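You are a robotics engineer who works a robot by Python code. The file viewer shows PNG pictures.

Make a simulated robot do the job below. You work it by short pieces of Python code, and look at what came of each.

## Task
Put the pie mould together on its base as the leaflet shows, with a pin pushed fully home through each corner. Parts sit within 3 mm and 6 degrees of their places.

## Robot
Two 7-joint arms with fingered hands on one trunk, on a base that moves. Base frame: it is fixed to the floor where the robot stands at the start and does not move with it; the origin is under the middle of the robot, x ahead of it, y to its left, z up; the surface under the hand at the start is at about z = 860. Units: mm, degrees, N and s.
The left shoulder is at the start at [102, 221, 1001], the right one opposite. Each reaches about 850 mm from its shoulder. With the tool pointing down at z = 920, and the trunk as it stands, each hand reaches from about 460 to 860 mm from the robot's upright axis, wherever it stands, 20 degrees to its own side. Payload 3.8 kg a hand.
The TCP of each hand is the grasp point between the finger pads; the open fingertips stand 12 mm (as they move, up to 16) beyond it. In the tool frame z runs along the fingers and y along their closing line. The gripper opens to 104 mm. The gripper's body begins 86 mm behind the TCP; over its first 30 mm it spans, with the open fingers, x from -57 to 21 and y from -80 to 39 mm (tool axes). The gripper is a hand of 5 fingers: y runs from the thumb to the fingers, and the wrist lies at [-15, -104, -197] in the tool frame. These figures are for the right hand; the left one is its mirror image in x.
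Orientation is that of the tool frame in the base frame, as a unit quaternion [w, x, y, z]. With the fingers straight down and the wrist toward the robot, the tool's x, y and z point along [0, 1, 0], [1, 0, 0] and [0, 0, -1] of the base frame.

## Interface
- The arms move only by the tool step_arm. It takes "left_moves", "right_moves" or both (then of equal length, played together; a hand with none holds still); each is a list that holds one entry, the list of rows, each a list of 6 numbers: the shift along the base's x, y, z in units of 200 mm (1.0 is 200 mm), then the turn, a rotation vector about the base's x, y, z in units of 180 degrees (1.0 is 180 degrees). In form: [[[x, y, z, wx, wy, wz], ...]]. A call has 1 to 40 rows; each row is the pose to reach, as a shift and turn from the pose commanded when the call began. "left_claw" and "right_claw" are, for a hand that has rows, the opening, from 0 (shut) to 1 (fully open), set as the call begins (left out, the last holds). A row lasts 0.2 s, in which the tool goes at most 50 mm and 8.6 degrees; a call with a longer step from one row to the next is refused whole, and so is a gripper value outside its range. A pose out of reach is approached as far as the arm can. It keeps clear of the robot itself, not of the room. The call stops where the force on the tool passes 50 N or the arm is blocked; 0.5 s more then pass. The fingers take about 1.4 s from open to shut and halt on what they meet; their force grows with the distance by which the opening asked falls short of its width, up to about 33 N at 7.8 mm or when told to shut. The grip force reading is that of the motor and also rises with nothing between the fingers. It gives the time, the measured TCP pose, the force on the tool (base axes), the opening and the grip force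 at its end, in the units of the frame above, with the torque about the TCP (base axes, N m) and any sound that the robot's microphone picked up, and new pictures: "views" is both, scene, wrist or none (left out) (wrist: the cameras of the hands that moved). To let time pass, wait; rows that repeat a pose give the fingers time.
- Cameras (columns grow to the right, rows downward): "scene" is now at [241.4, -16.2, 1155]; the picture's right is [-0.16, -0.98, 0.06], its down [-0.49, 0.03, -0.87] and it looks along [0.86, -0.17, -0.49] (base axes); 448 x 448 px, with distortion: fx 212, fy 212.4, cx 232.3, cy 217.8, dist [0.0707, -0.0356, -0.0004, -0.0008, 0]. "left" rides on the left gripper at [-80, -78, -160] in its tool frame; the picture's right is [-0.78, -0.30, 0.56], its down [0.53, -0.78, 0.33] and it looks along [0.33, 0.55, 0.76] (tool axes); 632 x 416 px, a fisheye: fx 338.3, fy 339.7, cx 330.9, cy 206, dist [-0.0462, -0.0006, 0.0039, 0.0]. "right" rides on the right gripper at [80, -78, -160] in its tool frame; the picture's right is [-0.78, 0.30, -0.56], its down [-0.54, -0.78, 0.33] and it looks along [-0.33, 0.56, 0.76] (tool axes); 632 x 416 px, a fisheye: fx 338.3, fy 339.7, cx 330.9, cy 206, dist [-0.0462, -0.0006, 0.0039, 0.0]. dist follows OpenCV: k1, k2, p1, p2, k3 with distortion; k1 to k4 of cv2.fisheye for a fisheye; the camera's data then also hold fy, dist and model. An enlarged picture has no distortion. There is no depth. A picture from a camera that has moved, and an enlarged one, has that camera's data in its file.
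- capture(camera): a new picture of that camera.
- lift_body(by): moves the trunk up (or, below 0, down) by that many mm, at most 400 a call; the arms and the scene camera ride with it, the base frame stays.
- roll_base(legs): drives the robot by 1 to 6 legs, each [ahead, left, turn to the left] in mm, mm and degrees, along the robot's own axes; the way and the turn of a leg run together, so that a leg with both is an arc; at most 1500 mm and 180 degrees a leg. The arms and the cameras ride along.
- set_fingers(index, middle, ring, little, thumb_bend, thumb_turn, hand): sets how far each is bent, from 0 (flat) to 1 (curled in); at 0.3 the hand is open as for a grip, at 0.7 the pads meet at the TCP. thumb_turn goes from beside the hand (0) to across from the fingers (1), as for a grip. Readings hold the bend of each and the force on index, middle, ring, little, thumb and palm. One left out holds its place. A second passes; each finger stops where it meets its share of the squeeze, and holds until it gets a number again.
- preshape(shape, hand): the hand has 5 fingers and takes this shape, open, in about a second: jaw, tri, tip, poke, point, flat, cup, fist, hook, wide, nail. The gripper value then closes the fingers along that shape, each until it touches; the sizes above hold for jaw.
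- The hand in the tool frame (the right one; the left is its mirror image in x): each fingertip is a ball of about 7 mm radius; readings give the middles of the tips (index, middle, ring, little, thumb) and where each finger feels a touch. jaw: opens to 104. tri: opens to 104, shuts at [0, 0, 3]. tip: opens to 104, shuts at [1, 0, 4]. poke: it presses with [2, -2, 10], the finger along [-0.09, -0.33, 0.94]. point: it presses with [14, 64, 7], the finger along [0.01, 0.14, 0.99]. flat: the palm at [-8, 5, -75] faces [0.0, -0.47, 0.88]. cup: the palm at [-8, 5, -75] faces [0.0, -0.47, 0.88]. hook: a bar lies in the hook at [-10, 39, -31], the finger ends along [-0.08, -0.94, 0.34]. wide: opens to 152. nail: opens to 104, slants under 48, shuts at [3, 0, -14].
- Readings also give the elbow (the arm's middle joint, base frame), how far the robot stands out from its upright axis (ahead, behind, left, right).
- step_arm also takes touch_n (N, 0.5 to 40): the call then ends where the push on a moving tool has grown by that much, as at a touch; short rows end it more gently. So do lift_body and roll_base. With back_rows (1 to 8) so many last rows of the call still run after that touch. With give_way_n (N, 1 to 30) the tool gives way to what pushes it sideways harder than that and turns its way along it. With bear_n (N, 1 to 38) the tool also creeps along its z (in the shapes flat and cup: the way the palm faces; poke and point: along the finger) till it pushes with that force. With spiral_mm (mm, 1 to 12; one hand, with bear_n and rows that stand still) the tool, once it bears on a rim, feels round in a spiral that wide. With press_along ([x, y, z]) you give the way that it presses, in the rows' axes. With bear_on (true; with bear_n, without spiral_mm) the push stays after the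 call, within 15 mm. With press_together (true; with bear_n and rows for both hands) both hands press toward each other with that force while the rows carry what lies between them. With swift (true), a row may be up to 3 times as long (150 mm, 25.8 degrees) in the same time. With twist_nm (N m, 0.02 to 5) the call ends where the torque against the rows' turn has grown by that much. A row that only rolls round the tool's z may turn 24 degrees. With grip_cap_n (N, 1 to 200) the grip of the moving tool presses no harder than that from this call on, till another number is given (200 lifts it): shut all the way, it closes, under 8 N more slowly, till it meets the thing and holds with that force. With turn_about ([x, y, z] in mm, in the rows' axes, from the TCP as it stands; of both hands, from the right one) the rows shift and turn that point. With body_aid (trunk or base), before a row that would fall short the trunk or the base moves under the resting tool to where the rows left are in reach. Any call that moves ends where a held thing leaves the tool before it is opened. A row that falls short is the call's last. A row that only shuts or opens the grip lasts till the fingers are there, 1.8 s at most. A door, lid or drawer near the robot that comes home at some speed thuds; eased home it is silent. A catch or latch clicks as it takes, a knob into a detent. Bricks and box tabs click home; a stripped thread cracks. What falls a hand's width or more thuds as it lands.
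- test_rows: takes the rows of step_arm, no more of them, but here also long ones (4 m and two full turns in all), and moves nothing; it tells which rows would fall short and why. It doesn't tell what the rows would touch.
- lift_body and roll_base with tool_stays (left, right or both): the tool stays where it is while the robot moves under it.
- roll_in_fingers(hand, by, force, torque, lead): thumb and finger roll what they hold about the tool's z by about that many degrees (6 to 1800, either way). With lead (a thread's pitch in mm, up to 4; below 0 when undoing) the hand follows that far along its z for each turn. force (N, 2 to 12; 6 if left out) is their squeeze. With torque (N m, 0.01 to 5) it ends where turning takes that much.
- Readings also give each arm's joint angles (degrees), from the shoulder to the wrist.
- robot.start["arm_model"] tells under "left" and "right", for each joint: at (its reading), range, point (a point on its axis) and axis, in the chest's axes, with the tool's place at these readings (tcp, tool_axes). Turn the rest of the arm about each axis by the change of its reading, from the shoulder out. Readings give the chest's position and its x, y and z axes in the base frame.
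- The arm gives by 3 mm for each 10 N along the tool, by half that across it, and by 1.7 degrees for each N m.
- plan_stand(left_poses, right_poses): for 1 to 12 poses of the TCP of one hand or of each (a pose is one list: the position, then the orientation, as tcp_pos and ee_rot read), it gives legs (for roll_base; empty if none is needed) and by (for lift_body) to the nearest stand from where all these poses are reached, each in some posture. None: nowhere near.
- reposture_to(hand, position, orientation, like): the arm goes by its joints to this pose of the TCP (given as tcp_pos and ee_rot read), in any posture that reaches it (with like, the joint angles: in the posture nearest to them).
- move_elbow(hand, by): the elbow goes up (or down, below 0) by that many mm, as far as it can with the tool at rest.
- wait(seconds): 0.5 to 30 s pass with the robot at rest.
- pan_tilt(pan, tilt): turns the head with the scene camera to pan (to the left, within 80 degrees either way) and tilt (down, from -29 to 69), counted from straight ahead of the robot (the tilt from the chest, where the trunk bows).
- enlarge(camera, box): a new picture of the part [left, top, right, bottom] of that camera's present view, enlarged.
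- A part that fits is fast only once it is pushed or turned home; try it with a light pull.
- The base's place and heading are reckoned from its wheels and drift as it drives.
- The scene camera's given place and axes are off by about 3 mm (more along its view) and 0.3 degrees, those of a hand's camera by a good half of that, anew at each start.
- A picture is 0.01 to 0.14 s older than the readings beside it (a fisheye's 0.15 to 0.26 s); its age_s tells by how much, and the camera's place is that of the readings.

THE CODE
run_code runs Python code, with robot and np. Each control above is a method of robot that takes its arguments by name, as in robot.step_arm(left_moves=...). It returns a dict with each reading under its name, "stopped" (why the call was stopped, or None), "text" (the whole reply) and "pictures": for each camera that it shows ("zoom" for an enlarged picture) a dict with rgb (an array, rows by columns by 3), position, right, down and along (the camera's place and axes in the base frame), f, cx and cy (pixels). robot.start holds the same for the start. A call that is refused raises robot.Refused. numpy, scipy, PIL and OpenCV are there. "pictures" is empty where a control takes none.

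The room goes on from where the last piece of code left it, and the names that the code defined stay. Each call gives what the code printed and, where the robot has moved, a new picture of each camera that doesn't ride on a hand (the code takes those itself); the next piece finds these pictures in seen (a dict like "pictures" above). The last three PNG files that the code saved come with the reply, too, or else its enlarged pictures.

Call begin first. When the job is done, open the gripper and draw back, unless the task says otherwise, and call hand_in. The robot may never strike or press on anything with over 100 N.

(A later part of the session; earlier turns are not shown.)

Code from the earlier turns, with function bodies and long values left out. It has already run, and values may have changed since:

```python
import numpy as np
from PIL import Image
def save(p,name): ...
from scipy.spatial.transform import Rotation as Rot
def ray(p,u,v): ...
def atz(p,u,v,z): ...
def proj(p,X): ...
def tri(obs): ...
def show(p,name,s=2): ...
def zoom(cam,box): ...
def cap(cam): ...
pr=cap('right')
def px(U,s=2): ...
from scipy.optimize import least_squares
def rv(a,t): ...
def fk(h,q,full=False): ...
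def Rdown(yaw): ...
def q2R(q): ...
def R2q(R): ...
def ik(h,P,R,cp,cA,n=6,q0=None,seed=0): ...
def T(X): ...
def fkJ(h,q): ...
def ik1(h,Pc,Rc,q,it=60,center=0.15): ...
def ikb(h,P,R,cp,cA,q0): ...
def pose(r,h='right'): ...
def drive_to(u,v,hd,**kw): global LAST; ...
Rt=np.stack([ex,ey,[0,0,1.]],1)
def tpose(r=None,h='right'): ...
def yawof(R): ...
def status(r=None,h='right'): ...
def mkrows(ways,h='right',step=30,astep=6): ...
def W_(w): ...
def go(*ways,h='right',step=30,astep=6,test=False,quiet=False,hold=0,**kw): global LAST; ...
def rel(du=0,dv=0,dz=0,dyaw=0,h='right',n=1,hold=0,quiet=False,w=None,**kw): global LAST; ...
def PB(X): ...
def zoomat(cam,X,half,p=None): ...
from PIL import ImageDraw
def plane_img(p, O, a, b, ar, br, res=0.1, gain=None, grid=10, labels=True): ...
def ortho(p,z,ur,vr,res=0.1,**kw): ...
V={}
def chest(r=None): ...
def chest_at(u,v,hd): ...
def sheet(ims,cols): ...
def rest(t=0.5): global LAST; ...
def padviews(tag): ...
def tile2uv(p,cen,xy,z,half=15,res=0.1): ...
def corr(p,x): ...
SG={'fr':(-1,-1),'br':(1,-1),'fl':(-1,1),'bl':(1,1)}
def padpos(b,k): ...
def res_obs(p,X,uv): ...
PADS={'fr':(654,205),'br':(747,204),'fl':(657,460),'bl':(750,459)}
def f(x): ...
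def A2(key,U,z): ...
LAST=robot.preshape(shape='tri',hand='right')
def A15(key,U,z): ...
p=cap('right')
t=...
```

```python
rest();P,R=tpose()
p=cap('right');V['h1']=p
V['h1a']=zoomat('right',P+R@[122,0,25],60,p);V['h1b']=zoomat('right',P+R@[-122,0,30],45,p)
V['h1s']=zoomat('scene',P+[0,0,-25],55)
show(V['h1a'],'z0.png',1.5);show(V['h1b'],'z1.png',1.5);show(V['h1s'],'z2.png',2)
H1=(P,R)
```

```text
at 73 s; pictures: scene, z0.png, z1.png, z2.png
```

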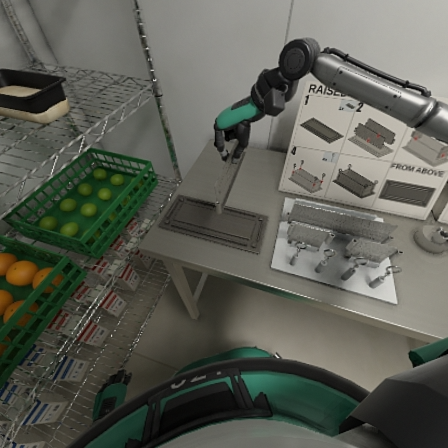

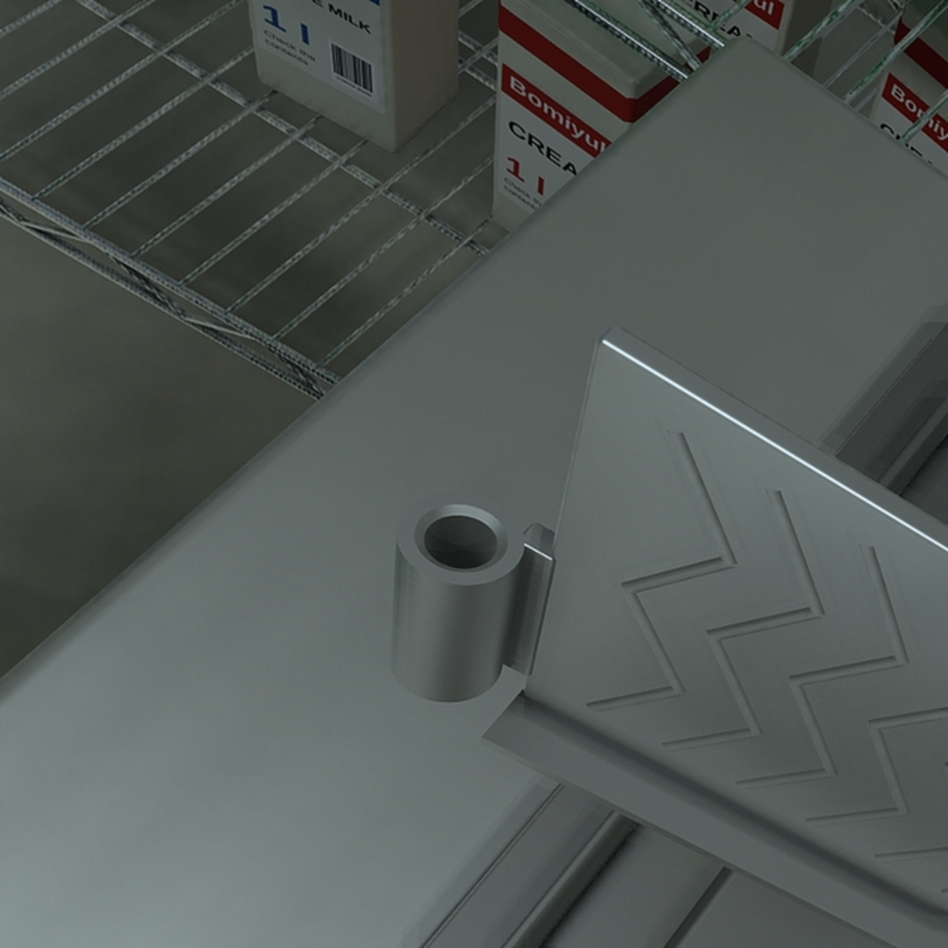

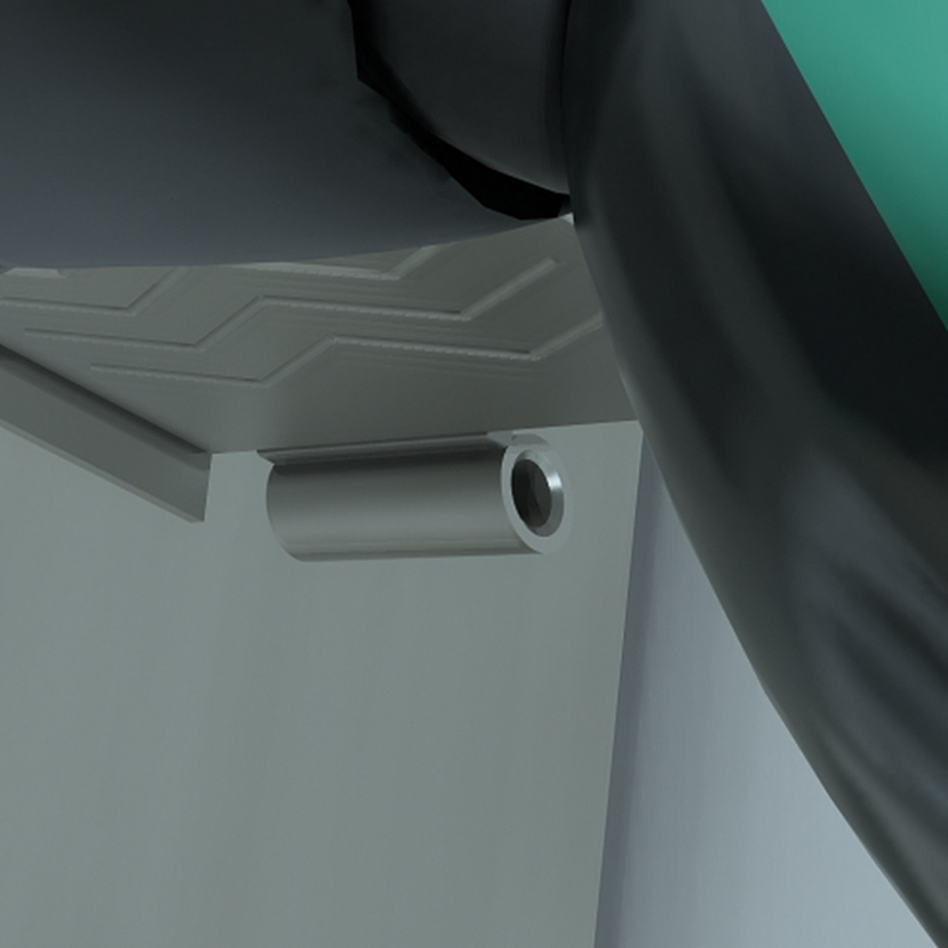

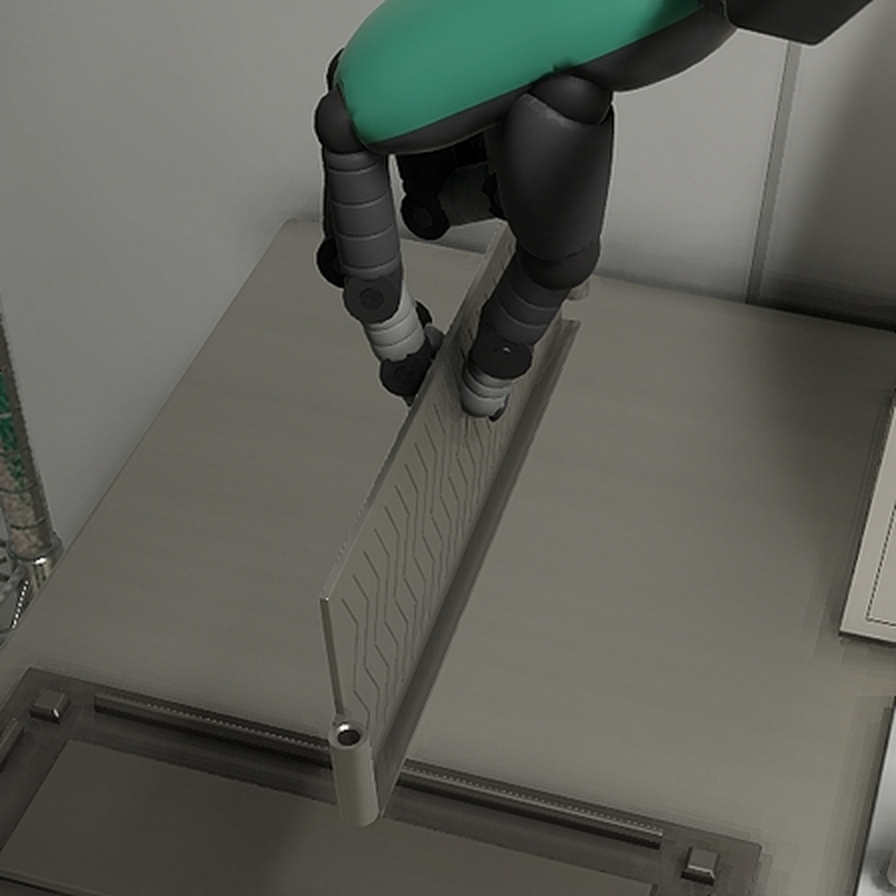

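```python
def wallpts(g,half=127.5):
    H,hk,ko,fw,eo=g;e=half-eo
    return dict(K1=(half,-ko,hk),K2=(-half,-ko,hk),C1=(e,0,H),C2=(-e,0,H),F1=(e,-fw,1.5),F2=(-e,-fw,1.5),J1=(e,-1.4,1.5),J2=(-e,-1.4,1.5))
def wallR(yaw,tilt=0,roll=0):
    # wall axes in table frame: x along wall, y away from knuckles, z up. tilt>0: top leans to +y ; roll>0: +x end is higher
    a=np.radians(yaw);y=np.array([np.cos(a),np.sin(a),0]);x=np.array([-np.sin(a),np.cos(a),0]);B=np.stack([x,y,[0,0,1]],1)
    return B@rv([1,0,0],-np.radians(tilt))@rv([0,1,0],-np.radians(roll))
def wpt(w,g,k,half=127.5): return np.array(w[:3])+wallR(*w[3:])@np.array(wallpts(g,half)[k])
oH=[('h1a',1.5,'K1',(460,537)),('h1a',1.5,'C1',(607,333)),('h1a',1.5,'F1',(482,737)),('h1a',1.5,'J1',(524,692)),('h1b',1.5,'K2',(538,492)),('h1b',1.5,'F2',(204,520)),('h1b',1.5,'J2',(211,454))]
oS=[('h1s',2,'K1',(349,735)),('h1s',2,'C1',(325,598)),('h1s',2,'F2',(580,322))]
o1=[('r1b',2,'K1',(688,548)),('r1b',2,'C1',(738,492)),('r1b',2,'F1',(774,623)),('r1c',2,'K2',(622,1123)),('r1c',2,'C2',(878,1130)),('r1c',2,'F2',(332,1063))]
o3=[('r3a',1.5,'K1',(464,522)),('r3a',1.5,'C1',(603,331)),('r3a',1.5,'F1',(490,707)),('r3a',1.5,'J1',(531,661))]
def ro(ob,w,g,dx=(0,0,0),half=127.5): return np.concatenate([res_obs(V[k],wpt(w,g,n,half)+np.array(dx),px(U,s)) for k,s,n,U in ob])
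def f(x):
    g=x[:5]
    return np.concatenate([ro(oH,x[5:11],g),ro(oS,x[5:11],g,x[11:14])*0.7,x[11:14]/4*0.2,ro(o1,np.r_[x[14:18],0,0],g),ro(o3,np.r_[x[18:21],-0.8,0,0],g)])
s=least_squares(f,np.r_[80,40,4.5,8,7, 765,302,977,90,0,0, 0,0,0, 755,10,864,-0.8, 822,10,864]);x=s.x
print('geom',x[:5],'\nhand',x[5:11],'scene off',x[11:14],'L1',x[14:18],'L2',x[18:]);print(s.fun)
print(np.sqrt(np.diag(np.linalg.inv(s.jac.T@s.jac)))*0.2)
G=x[:5];print(H1[0],yawof(H1[1]))
```

```text
geom [78.16 38.47  4.9   8.39  6.96] 
hand [765.4  297.4  981.13  90.87   3.88   0.54] scene off [ 1.56 -0.89 -1.32] L1 [755.58  11.31 866.45  -0.8 ] L2 [822.99  10.71 866.64]
[ 0.07  0.05  0.24 -0.23  0.16 -0.07 -0.28 -0.03 -0.17  0.27 -0.09  0.17  0.06 -0.13  0.46  0.17  0.04  0.21 -0.48 -0.36  0.08 -0.04 -0.07  0.31 -0.1  -0.23
 -0.22 -0.06  0.33  0.34  0.07 -0.13 -0.14 -0.23  0.07 -0.09 -0.21 -0.56 -0.07  0.48  0.05  0.18  0.24]
[0.26 0.26 0.1  0.09 0.11 0.09 0.13 0.3  0.06 0.18 0.12 1.73 0.45 1.34 0.08 0.08 0.31 0.02 0.47 0.26 1.18]
[ 764.74  302.5  1040.5 ] 89.73902565475079
at 73 s; pictures: none, as the robot has not moved
```

```python
def set_inhand(w,PR):
    global INH
    P,R=PR;INH=(R.T@(np.array(w[:3])-P),R.T@wallR(*w[3:]))
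def tool_for(w):
    R=wallR(*w[3:])@INH[1].T;return np.array(w[:3],float)-R@INH[0],R
set_inhand(x[5:11],H1);print(INH)
ways=[tool_for((740,332,965,135,0,0)),tool_for((744.5,332,930,179.4,0,0)),tool_for((744.5,332,890,179.4,0,0))]
t=go(*ways,tool_for((744.5,332,862,179.4,0,0)),test=True)
if 'every row' in t['text']:
    go(*ways,step=20,astep=5);rest()
    p=cap('right');show(p,'z0.png')
```

```text
(array([-0.89, -4.94, 59.38]), array([[ 1.  ,  0.02, -0.  ],
       [-0.02,  1.  ,  0.07],
       [-0.01,  0.07, -1.  ]]))
every row is in reach
right fingertips at the last pose, as now bent (base frame): [[803.0, 39.0, 918.0], [810.0, 56.0, 918.0], [830.0, 65.0, 986.0], [836.0, 75.0, 991.0], [818.0, 43.0, 918.0]]
P [744.02 330.15 948.9 ] yaw 178.46 zax [ -4.18   0.44 -57.15] F [-0.36  0.4  -2.  ] M [ 0.04 -0.   -0.02] w 0.1 gf 29.9 stop None
   q [78.0, 15.4, -71.4, 44.3, 106.0, -108.5, -115.3] elb [ 662.59   77.62 1153.9 ] ff [15.0, 14.9, 0.1, 0.1, 29.9, 0.1]
at 78 s; pictures: scene, z0.png
```

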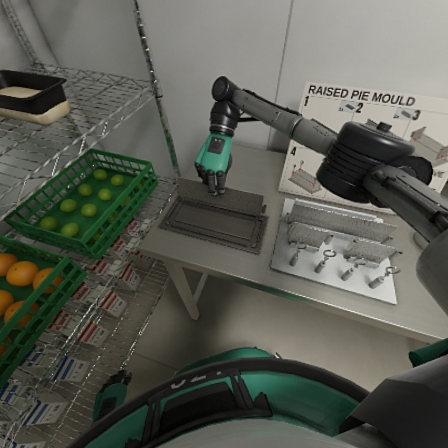

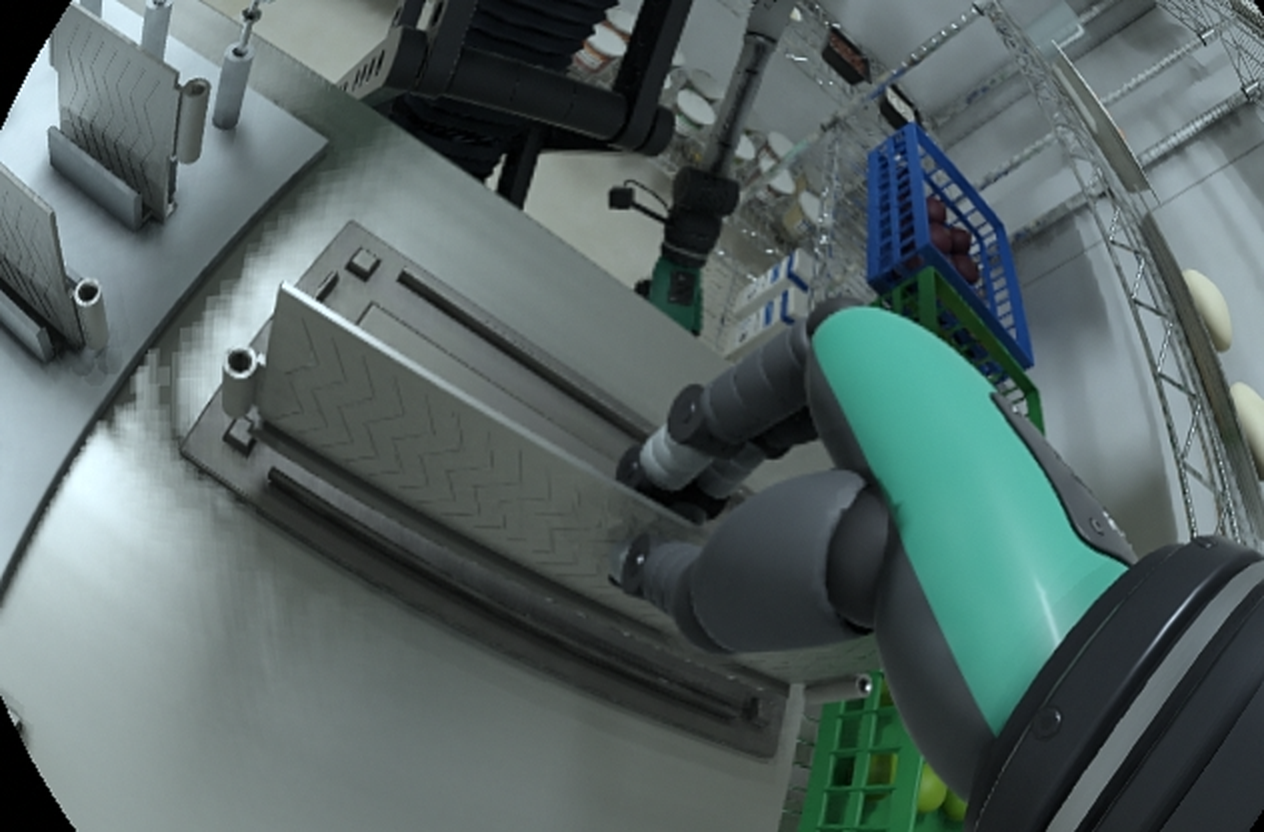

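```python
V['p1']=p;PR=tpose()
V['p1a']=zoomat('right',(745,208,905),60,p);V['p1b']=zoomat('right',(748,458,890),48,p);V['p1c']=zoomat('right',(654,205,868),35,p)
V['p1s']=zoomat('scene',(715,332,890),62)
sheet([Image.fromarray(V['p1a']['rgb']).resize((948,948),Image.LANCZOS),Image.fromarray(V['p1b']['rgb']).resize((948,948),Image.LANCZOS)],2).save('z0.png')
sheet([ortho(V[k],868,(u-15,u+15),(v-15,v+15),0.1,grid=5) for k,(u,v) in [('p1c',PADS['fr']),('p1a',PADS['br']),('p1b',PADS['bl'])]],3).save('z1.png')
show(V['p1s'],'z2.png',2)
```

```text
at 78 s; pictures: z0.png, z1.png, z2.png
```

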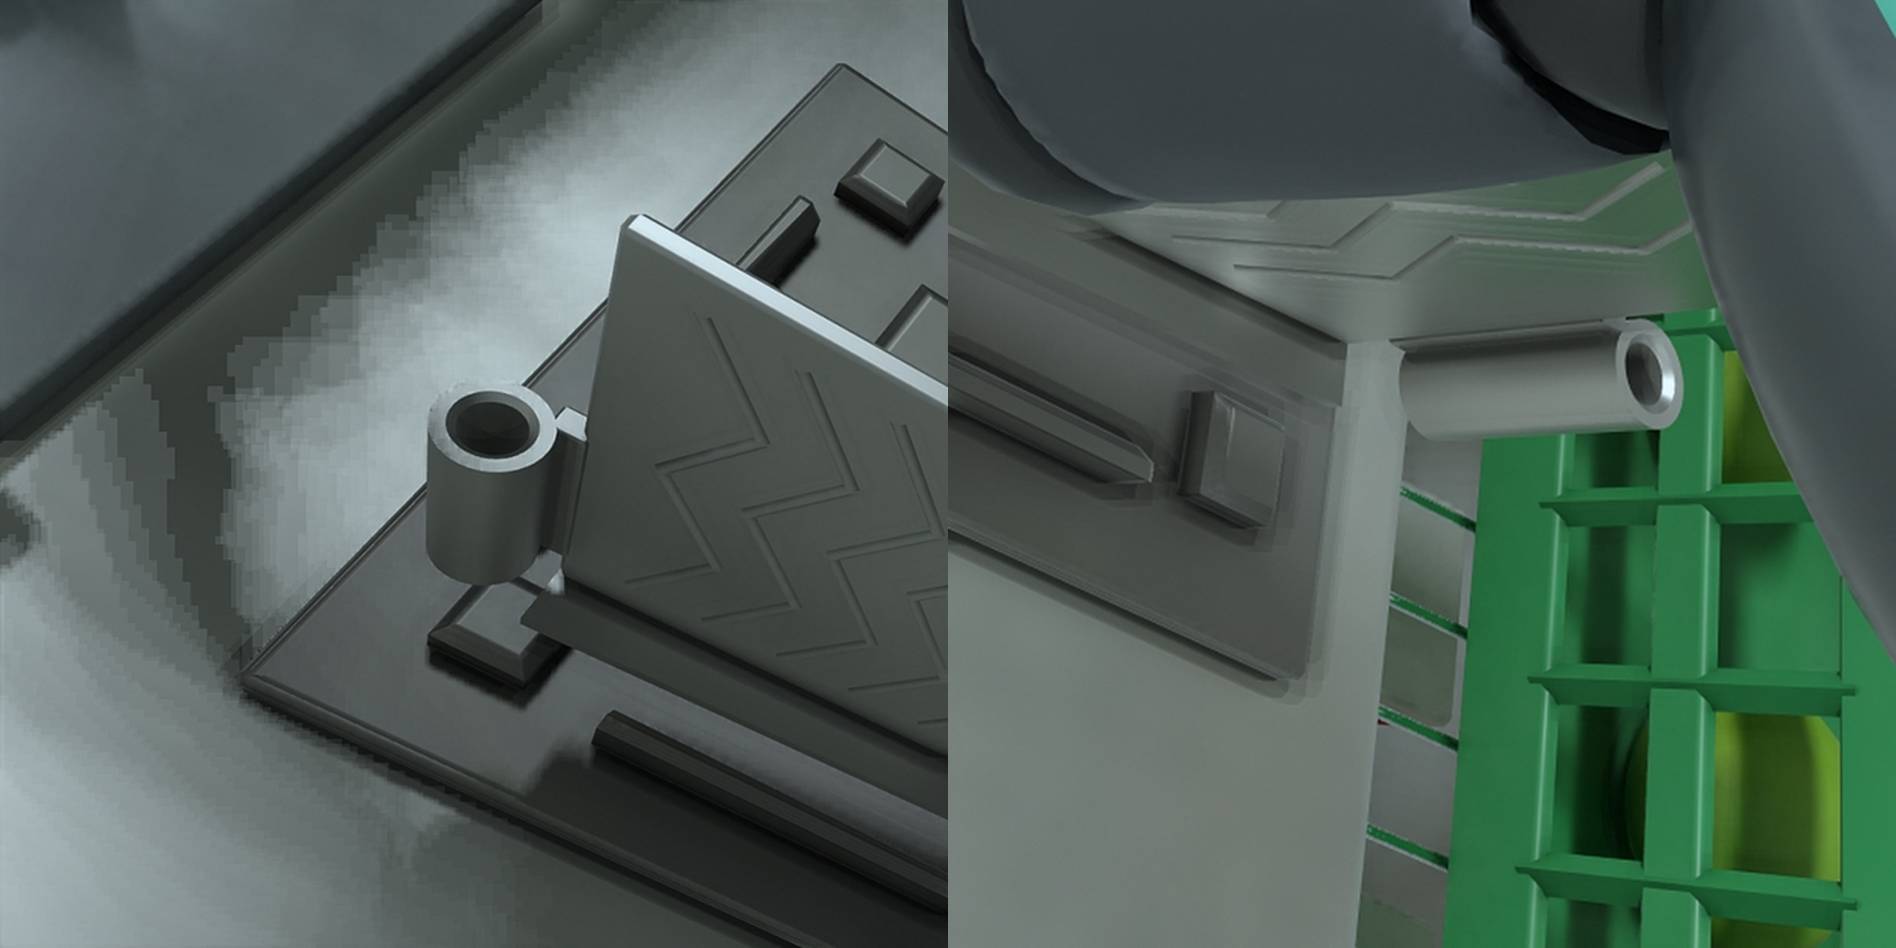

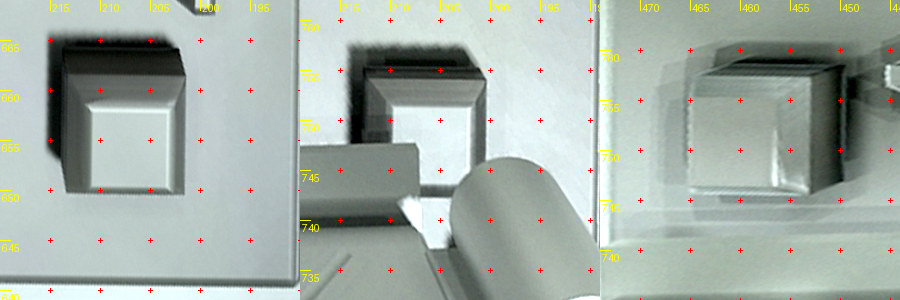

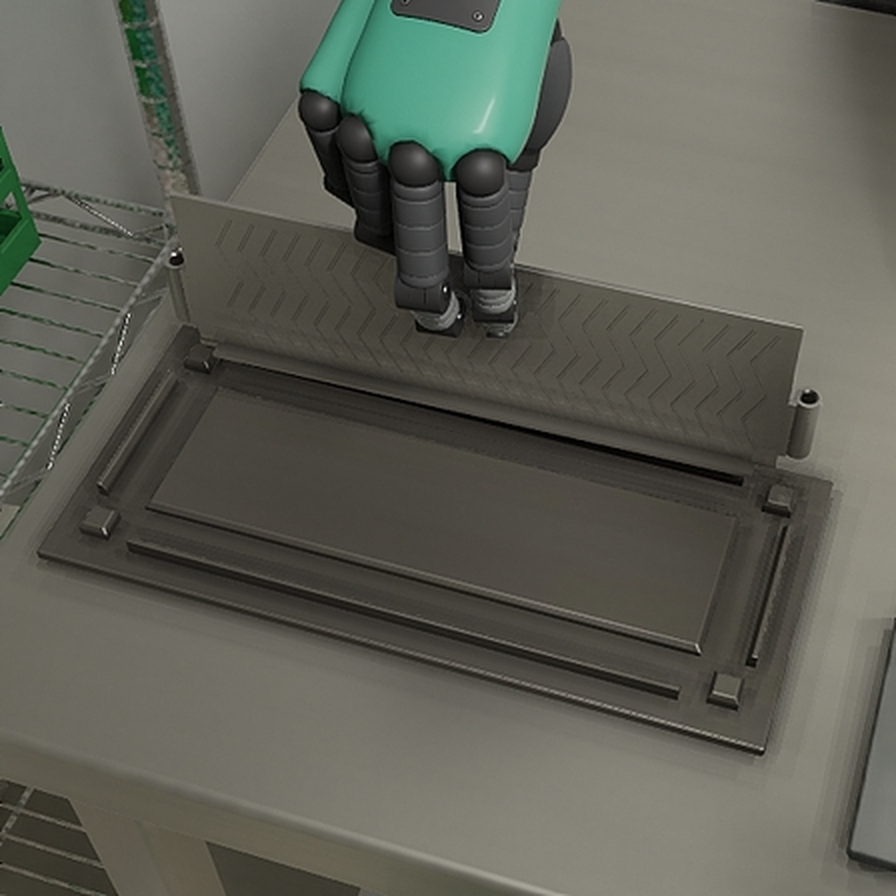

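```python
PW,PL=93.1,255.0
def baseR(b): return rv([0,0,1],np.radians(b[3]))@rv([1,0,0],np.radians(b[4]))@rv([0,1,0],np.radians(b[5]))
def bpt(b,k):
    loc=np.array([SG[k][0]*PW/2,SG[k][1]*PL/2,0]) if isinstance(k,str) else np.array(k,float)
    return np.array(b[:3])+baseR(b)@loc
def fit_rel(ow,ob,ows,obs,w0,half=127.5,g=None,b0=(702.5,332.3,868,-0.6,0,0),verbose=True):
    # ow/ows: (pic, name, uv) wall points in hand / scene pictures ; ob/obs : (pic, pad, uv)
    g=G if g is None else g
    def f(x):
        w,b,c=x[:6],x[6:12],x[12:18]
        o=[res_obs(p_,wpt(w,g,n,half),uv) for p_,n,uv in ow]+[res_obs(p_,bpt(b,n),uv) for p_,n,uv in ob]
        o+=[0.7*res_obs(corr(p_,c),wpt(w,g,n,half),uv) for p_,n,uv in ows]+[0.7*res_obs(corr(p_,c),bpt(b,n),uv) for p_,n,uv in obs]
        o+=[c[:3]/5*0.2,c[3:]/0.5*0.2,b[4:6]/0.3*0.2,[(b[2]-868)/3*0.2]]
        return np.concatenate(o)
    s=least_squares(f,np.r_[w0,b0,np.zeros(6)]);x=s.x;w,b=x[:6],x[6:12]
    Rb=baseR(b);d=Rb.T@(w[:3]-b[:3]);Rw=Rb.T@wallR(*w[3:])
    if verbose:
        print('wall',w,'base',b,'scene',x[12:]);print('res',s.fun[:-9].round(2))
        print('wall in base frame',d,'yaw %.2f'%yawof(Rw),'up',Rw[:,2]*57.3)
    return w,b
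def L(key,s,items): return [(V[key],n,px(U,s)) for n,U in items.items()]
ow=L('p1a',1.5,dict(K1=(492,426),C1=(631,220),F1=(520,620),J1=(563,574)))+L('p1b',1.5,dict(K2=(702,373),F2=(393,404),J2=(398,343)))
ob=[(V[k],n,tile2uv(V[k],PADS[n],xy,868)) for k,n,xy in [('p1c','fr',(130,148.5)),('p1a','br',(133,145)),('p1b','bl',(131.5,143))]]
ows=L('p1s',2,dict(C1=(802,326),C2=(173,195),K1=(809,396),K2=(177,258)));obs=L('p1s',2,dict(fr=(726,684),br=(779,494),fl=(98,517),bl=(200,354)))
w,b=fit_rel(ow,ob,ows,obs,(744,332,890,179.4,0,0))
w2,b2=fit_rel(ow,ob,[],[],(744,332,890,179.4,0,0))
```

```text
wall [743.31 331.09 888.27 181.28  -0.22  -0.59] base [702.61 334.06 868.21  -0.62  -0.25  -0.14] scene [-4.88  4.14 -6.68  0.35  0.13 -0.41]
res [-0.11  0.03  0.06  0.07  0.3  -0.1  -0.56 -0.14 -0.16  0.06  0.05  0.22  0.17 -0.13 -0.06  0.    0.31  0.1  -0.   -0.1   0.27  0.18 -0.44 -0.4  -0.4   0.02
 -0.02  0.39  0.13 -0.13  0.08  0.11  0.16 -0.06  0.21 -0.1 ]
wall in base frame [40.78 -2.62 19.95] yaw -178.10 up [ 0.38 -0.84 57.29]
wall [743.24 331.11 888.03 181.24  -0.11  -0.7 ] base [702.6  333.86 868.2   -0.73  -0.01   0.07] scene [0. 0. 0. 0. 0. 0.]
res [-0.02  0.04  0.06  0.05  0.4  -0.05 -0.47 -0.07 -0.19 -0.05  0.06  0.21  0.17 -0.13 -0.12 -0.02  0.1  -0.02  0.    0.04]
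wall in base frame [40.65 -2.24 19.88] yaw -178.02 up [ 0.07 -0.71 57.3 ]
at 78 s; pictures: none, as the robot has not moved
```

```python
set_inhand(w,PR)
def wall_now():
    P,R=tpose();Pw=P+R@INH[0];Rw=R@INH[1];return Pw,Rw
def tool_for_rel(b,loc,yaw):
    Rb=baseR(b);R=Rb@wallR(yaw)@INH[1].T;return bpt(b,loc)-R@INH[0],R
def wall_rel(b):
    Pw,Rw=wall_now();Rb=baseR(b);Rw=Rb.T@Rw;d=Rb.T@(Pw-b[:3]);print('   wall rel',d,'yaw %.2f'%yawof(Rw),'up',Rw[:2,2]*57.3);return d
def wall_w():
    Pw,Rw=wall_now();y=yawof(Rw);s=least_squares(lambda a:(wallR(*a)-Rw).ravel(),[y,0,0]);return np.r_[Pw,s.x]
def mark(p,pts,s=1.5,col=(255,0,0)):
    im=Image.fromarray(p['rgb']).resize((int(p['rgb'].shape[1]*s),int(p['rgb'].shape[0]*s)),Image.LANCZOS);d=ImageDraw.Draw(im);out={}
    for n,X in pts.items():
        u,v=(proj(p,PB(X))[0]+0.5)*s-0.5
        if 0<u<im.width and 0<v<im.height:
            d.ellipse([u-1.5,v-1.5,u+1.5,v+1.5],fill=col);d.text((u+5,v+3),n,fill=(255,255,0));out[n]=(round(u),round(v))
    print(out);return im
B=b.copy()
go(tool_for_rel(B,(42.1,0,4),180),step=5,astep=1,hold=2);rest();wall_rel(B);print(LAST['right_fingertips'])
def look_long(tag,xs):
    global PR
    p=cap('right');V[tag]=p;PR=tpose();w=wall_w()
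    V[tag+'a']=zoomat('right',wpt(w,G,'K1')+[0,0,-5],60,p);V[tag+'b']=zoomat('right',wpt(w,G,'K2')+[0,0,-22],45,p)
    pts={k:wpt(w,G,k) for k in wallpts(G)};pts.update({k:bpt(B,k) for k in SG})
    mark(V[tag+'a'],pts).save('z0.png');mark(V[tag+'b'],pts).save('z1.png')
look_long('p2',1)
```

```text
P [745.7  330.79 933.6 ] yaw 176.78 zax [ -3.5   -0.13 -57.19] F [ 0.68 -0.38 -2.  ] M [-0.03  0.02  0.  ] w 0.1 gf 30.5 stop None
   q [77.2, 14.0, -71.9, 41.8, 104.6, -106.8, -115.3] elb [ 662.77   82.5  1150.7 ] ff [15.0, 14.9, 0.0, 0.0, 29.9, 0.0]
   wall rel [42.72 -2.09  4.63] yaw -179.64 up [-0.06 -0.2 ]
[[8.8, 5.0, 3.8], [-8.3, 6.5, 2.7], [-25.4, -4.3, -64.7], [-37.0, -6.6, -70.1], [0.4, -5.8, 2.6]]
{'K1': (571, 477), 'C1': (698, 284), 'F1': (603, 658), 'J1': (638, 615), 'br': (588, 622)}
{'K2': (601, 406), 'C2': (920, 291), 'F2': (274, 440), 'J2': (280, 372), 'bl': (293, 434)}
at 80 s; pictures: scene, z0.png, z1.png
```

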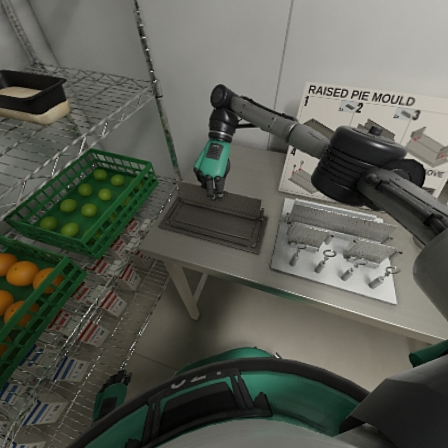

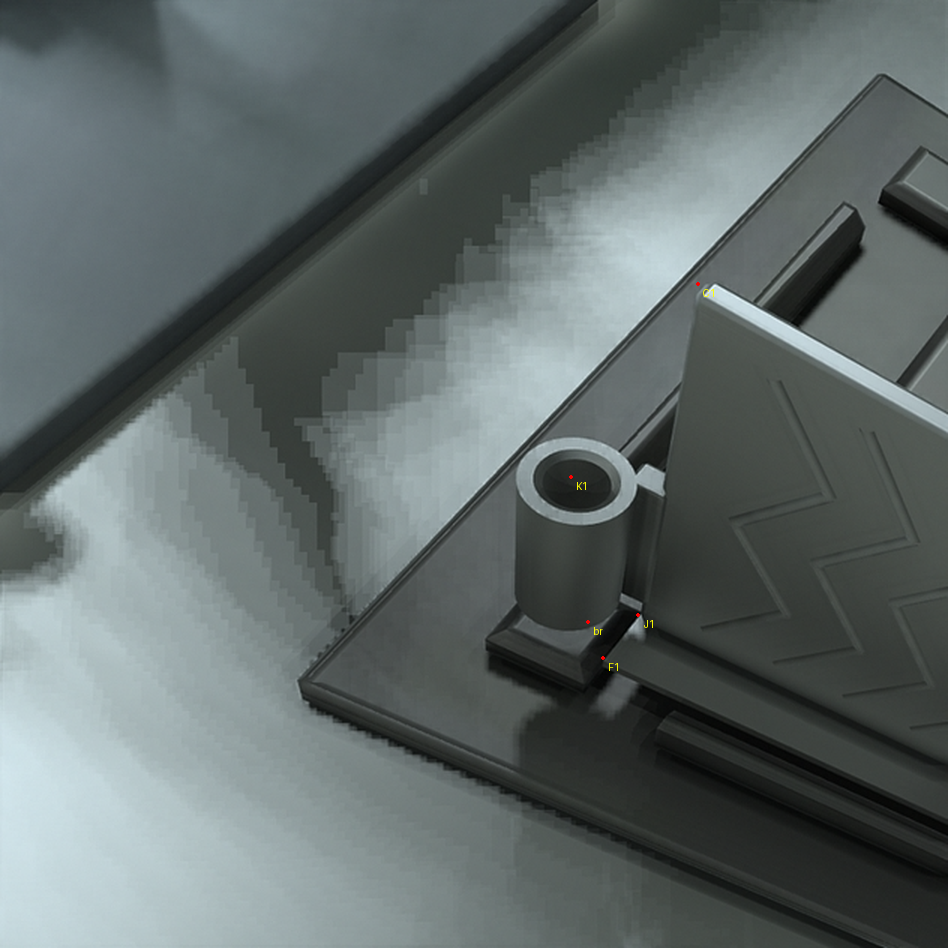

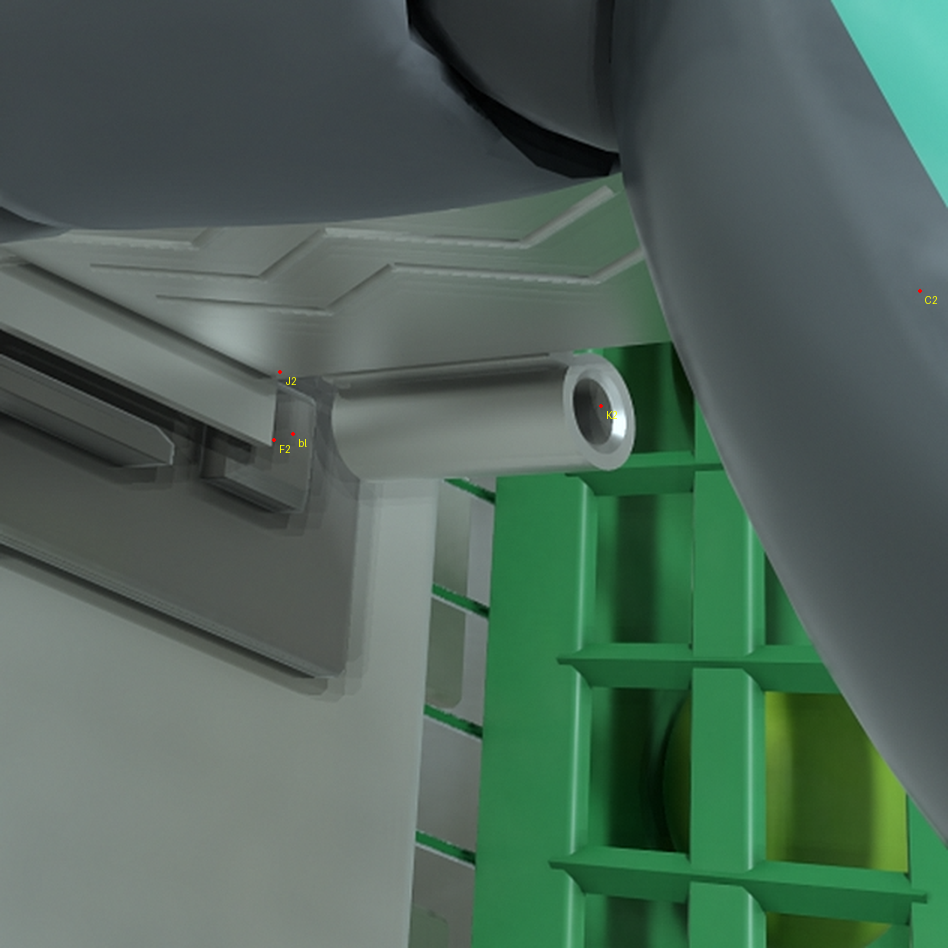

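```python
V['p2c']=zoomat('right',(654,205,868),35,V['p2'])
sheet([ortho(V[k],868,(u-15,u+15),(v-15,v+15),0.1,grid=5) for k,(u,v) in [('p2c',PADS['fr']),('p2a',PADS['br']),('p2b',PADS['bl'])]],3).save('z1.png')
```

```text
at 80 s; pictures: z1.png
```

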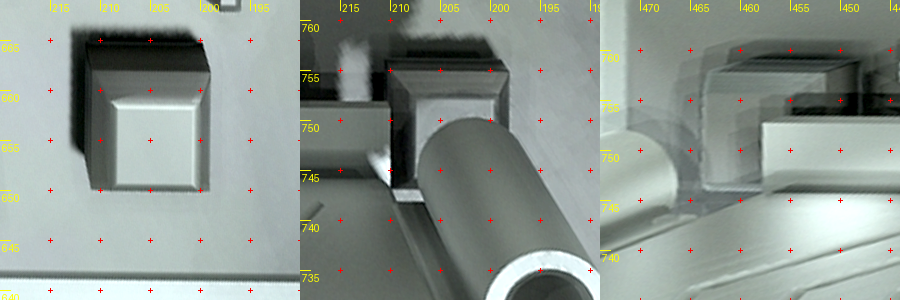

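```python
def PADO(items): return [(V[k],n,tile2uv(V[k],PADS[n],xy,868)) for k,n,xy in items]
ow=L('p2a',1.5,dict(K1=(576,480),C1=(707,290),F1=(604,665),J1=(643,620)))+L('p2b',1.5,dict(K2=(599,412),F2=(273,445),J2=(277,378)))
ob=PADO([('p2c','fr',(156,145)),('p2a','br',(156,138)),('p2b','bl',(146.5,140))])
w,b=fit_rel(ow,ob,[],[],(744,332,872,179.4,0,0))
```

```text
wall [745.74 332.12 872.49 179.76   0.52   0.22] base [703.37 331.61 868.98  -0.61  -0.06   0.07] scene [0. 0. 0. 0. 0. 0.]
res [ 0.09  0.31  0.01 -0.03  0.27 -0.3  -0.41 -0.01  0.   -0.13 -0.11  0.13  0.15  0.02 -0.04  0.02  0.03 -0.02  0.01  0.01]
wall in base frame [42.36  0.95  3.56] yaw -179.63 up [-0.59  0.15 57.3 ]
at 80 s; pictures: none, as the robot has not moved
```

```python
CMD={'right':tpose()}
def _send(rows,h,**kw):
    global LAST
    LAST=robot.step_arm(**{h+'_moves':[rows]},**kw)
    P0,R0=CMD[h];r=np.array(rows[-1])
    CMD[h]=(P0+Rt.T@r[:3]*200,Rot.from_rotvec(Rt.T@r[3:]*np.pi).as_matrix()@R0)
    if LAST['stopped'] or 'bear_n' in kw or 'give_way_n' in kw or np.linalg.norm(CMD[h][0]-tpose(None,h)[0])>8:
        CMD[h]=tpose(None,h);print('   (cmd reset)')
    return LAST
def mkrows(ways,h='right',step=30,astep=6):
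    P0,R0=CMD[h];rows=[];Pa,Ra=P0,R0
    for P,R in ways:
        P=np.array(P,float);w=Rot.from_matrix(R@Ra.T).as_rotvec()
        n=max(1,int(np.ceil(max(np.linalg.norm(P-Pa)/step,np.degrees(np.linalg.norm(w))/astep))))
        for i in range(1,n+1):
            Pi=Pa+(P-Pa)*i/n;Ri=Rot.from_rotvec(w*i/n).as_matrix()@Ra
            rows.append([float(x) for x in np.r_[Rt@(Pi-P0)/200,Rt@Rot.from_matrix(Ri@R0.T).as_rotvec()/np.pi]])
        Pa,Ra=P,R
    return rows
def go(*ways,h='right',step=30,astep=6,test=False,quiet=False,hold=0,**kw):
    rows=mkrows([W_(w) for w in ways],h,step,astep);rows+= [rows[-1]]*hold
    if test:
        t=robot.test_rows(**{h+'_moves':[rows]});print(t['text'].split('\n')[0]);return 'every row' in t['text']
    assert len(rows)<=40,len(rows)
    _send(rows,h,**kw)
    if not quiet or LAST['stopped']: status(LAST,h)
    return LAST
def rel(du=0,dv=0,dz=0,dyaw=0,h='right',n=1,hold=0,quiet=False,w=None,**kw):
    w=np.array([0,0,dyaw],float) if w is None else np.array(w,float)
    rows=[[float(x) for x in np.r_[Rt@np.array([du,dv,dz],float)*i/n/200,Rt@w*i/n/180]] for i in range(1,n+1)];rows+=[rows[-1]]*hold
    _send(rows,h,**kw)
    if not quiet or LAST['stopped']: status(LAST,h)
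    return LAST
def force(t=0.5,h='right'):
    rest(t);F=Rt.T@np.array(LAST[h+'_mean force']);print('   mean F',F,'M',Rt.T@np.array(LAST[h+'_moment']),'z',LAST[h+'_tcp_pos'][2],[l for l in LAST['text'].split('\n') if 'sound' in l or 'heard' in l]);return F
set_inhand(w,PR);B=b.copy()
go(tool_for_rel(B,(42.1,0,2),180),step=3,astep=1,hold=1)
for z in [-1,-3,-4.5,-6]:
    go(tool_for_rel(B,(42.1,0,z),180),step=1.5,quiet=True,touch_n=4);F=force()
    if F[2]>1 or LAST['stopped']: break
wall_rel(B)
look_long('p3',1)
```

```text
P [745.91 330.23 930.2 ] yaw 176.20 zax [ -3.87  -0.41 -57.17] F [ 0.05  0.44 -1.9 ] M [-0.02  0.03  0.  ] w 0.1 gf 30.1 stop None
   q [77.1, 13.8, -71.7, 41.0, 104.8, -107.0, -115.4] elb [ 659.03   87.6  1152.9 ] ff [15.1, 14.9, 0.0, 0.0, 29.7, 0.1]
   mean F [-0.48  0.14 -1.51] M [-0.01 -0.01 -0.01] z 929.5 []
   mean F [ 0.36 -0.07 -1.9 ] M [ 0.03 -0.01 -0.01] z 927.2 []
   mean F [-0.14 -0.1  -1.86] M [ 0.01 -0.01 -0.01] z 927.1 []
   (cmd reset)
P [745.78 332.   925.2 ] yaw 176.28 zax [ -4.03   0.13 -57.16] F [ 0.25 -0.65 -1.7 ] M [-0.02  0.03  0.  ] w 0.1 gf 29.9 stop stopped in row 2 (right hand): the force on the tool changed by as much as was asked; the commanded pose now lies on the row's line, as far along as the tool got
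   q [77.1, 13.4, -73.9, 39.6, 106.4, -105.7, -116.9] elb [ 658.67   85.44 1149.9 ] ff [15.1, 14.7, 0.1, 0.0, 29.8, 0.1]
   mean F [-0.11 -0.12 -1.65] M [-0.01 -0.01 -0.03] z 925.2 []
   wall rel [41.86  2.19 -4.93] yaw 179.85 up [-0.06 -0.07]
{'K1': (570, 475), 'C1': (703, 283), 'F1': (599, 655), 'J1': (634, 611), 'fr': (926, 131), 'br': (539, 587)}
{'K2': (600, 399), 'C2': (917, 287), 'F2': (277, 433), 'J2': (283, 365), 'bl': (334, 406)}
at 86 s; pictures: scene, z0.png, z1.png
```

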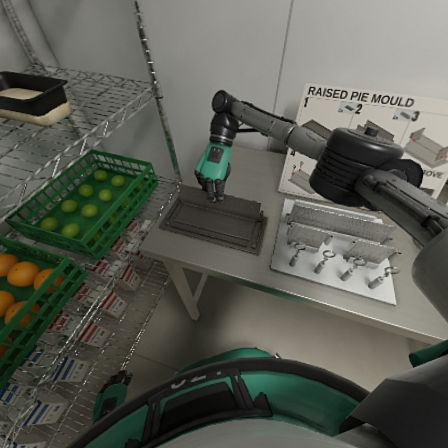

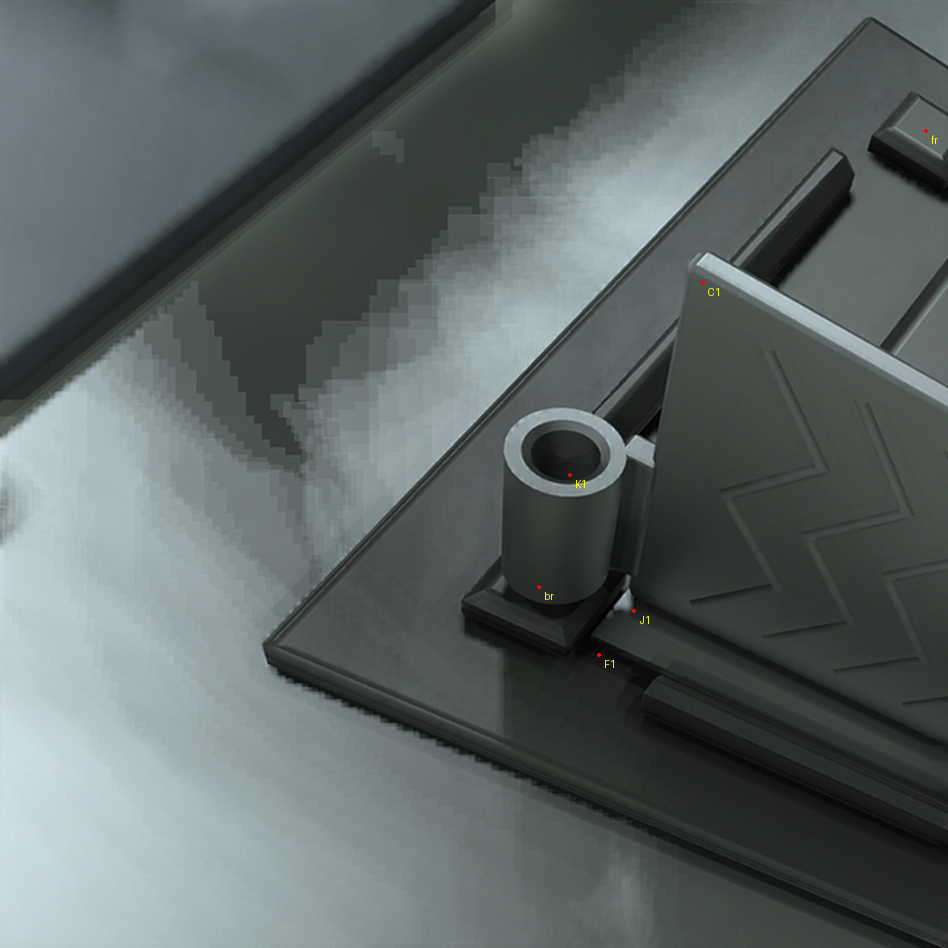

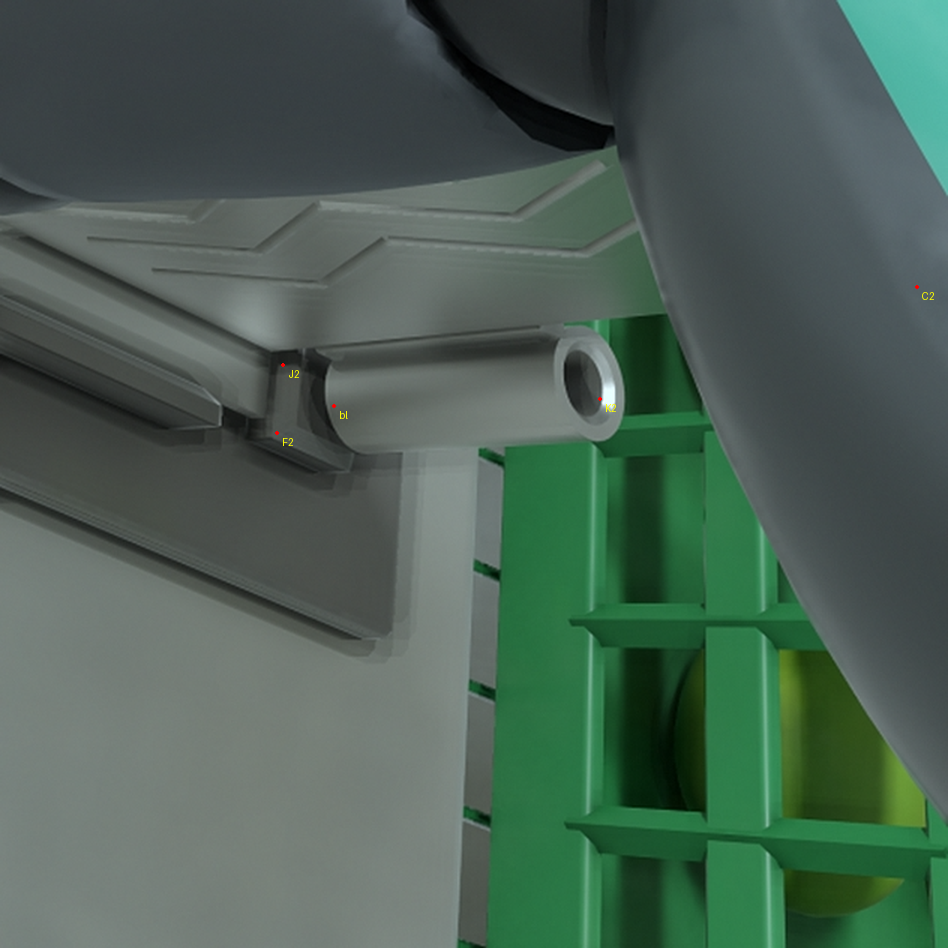

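```python
# tool pose from a picture's camera pose
def camTR(p):
    Rc=np.stack([p['right'],p['down'],p['along']],1).astype(float);U_,_,Vt=np.linalg.svd(Rc);return Rt.T@np.array(p['position'],float),Rt.T@(U_@Vt)
p0=cap('right');Ms=[]
rr=robot.capture(camera='right');print([k for k in rr.keys()][:8])
c0,Rc0=camTR(robot.start['pictures']['scene'])
c0,Rc0=camTR(pr);P0,R0=tpose(robot.start,'right');print(R0.T@(c0-P0),R0.T@Rc0)
for i in range(4):
    rel(dz=-1,quiet=True,hold=1);F=force()
    if F[2]>1.5: break
status()
```

```text
['stopped', 'text', 'taken', 'pictures']
[  79.6  -78.5 -159.4] [[-0.78 -0.54 -0.33]
 [ 0.3  -0.78  0.56]
 [-0.56  0.33  0.76]]
   mean F [-0.11 -1.12  0.19] M [-0.01  0.01  0.02] z 924.9 []
   mean F [-0.58 -0.79  2.82] M [0.03 0.   0.03] z 924.8 []
P [745.57 331.7  924.8 ] yaw 176.38 zax [ -4.03   0.13 -57.16] F [-0.5  -0.94  3.4 ] M [0.03 0.   0.03] w 0.1 gf 30.4 stop None
   q [77.1, 13.3, -73.9, 39.4, 106.3, -105.7, -117.1] elb [ 657.5    89.38 1150.5 ] ff [15.6, 15.6, 0.0, 0.1, 31.2, 0.0]
at 88 s; pictures: scene
```

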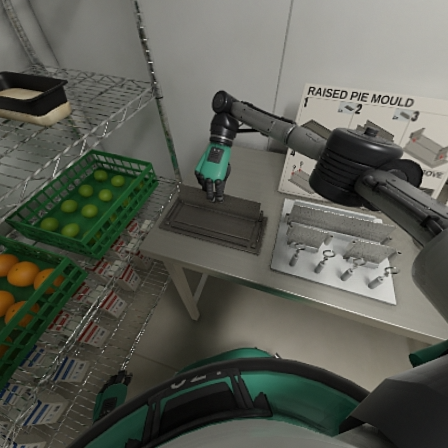

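```python
MOUNT=(np.array([79.8,-78.3,-159.7]),R0.T@Rc0)
def toolfrompic(p):
    c,Rc=camTR(p);R=Rc@MOUNT[1].T;return c-R@MOUNT[0],R
look_long('p4',1);print(toolfrompic(V['p4'])[0],toolfrompic(V['p4a'])[0],toolfrompic(V['p3a'])[0],toolfrompic(V['p2a'])[0],tpose()[0])
V['p4c']=zoomat('right',(654,205,868),35,V['p4'])
sheet([ortho(V[k],868,(u-15,u+15),(v-15,v+15),0.1,grid=5) for k,(u,v) in [('p4c',PADS['fr']),('p4a',PADS['br']),('p4b',PADS['bl'])]],3).save('z2.png')
```

```text
{'K1': (570, 474), 'C1': (704, 282), 'F1': (599, 654), 'J1': (634, 610), 'fr': (930, 129), 'br': (542, 585)}
{'K2': (602, 408), 'C2': (919, 296), 'F2': (276, 441), 'J2': (283, 374), 'bl': (338, 419)}
[742.76 330.47 925.51] [742.76 330.47 925.51] [742.79 330.76 925.86] [744.18 331.06 934.14] [745.57 331.7  924.8 ]
at 88 s; pictures: z0.png, z1.png, z2.png
```

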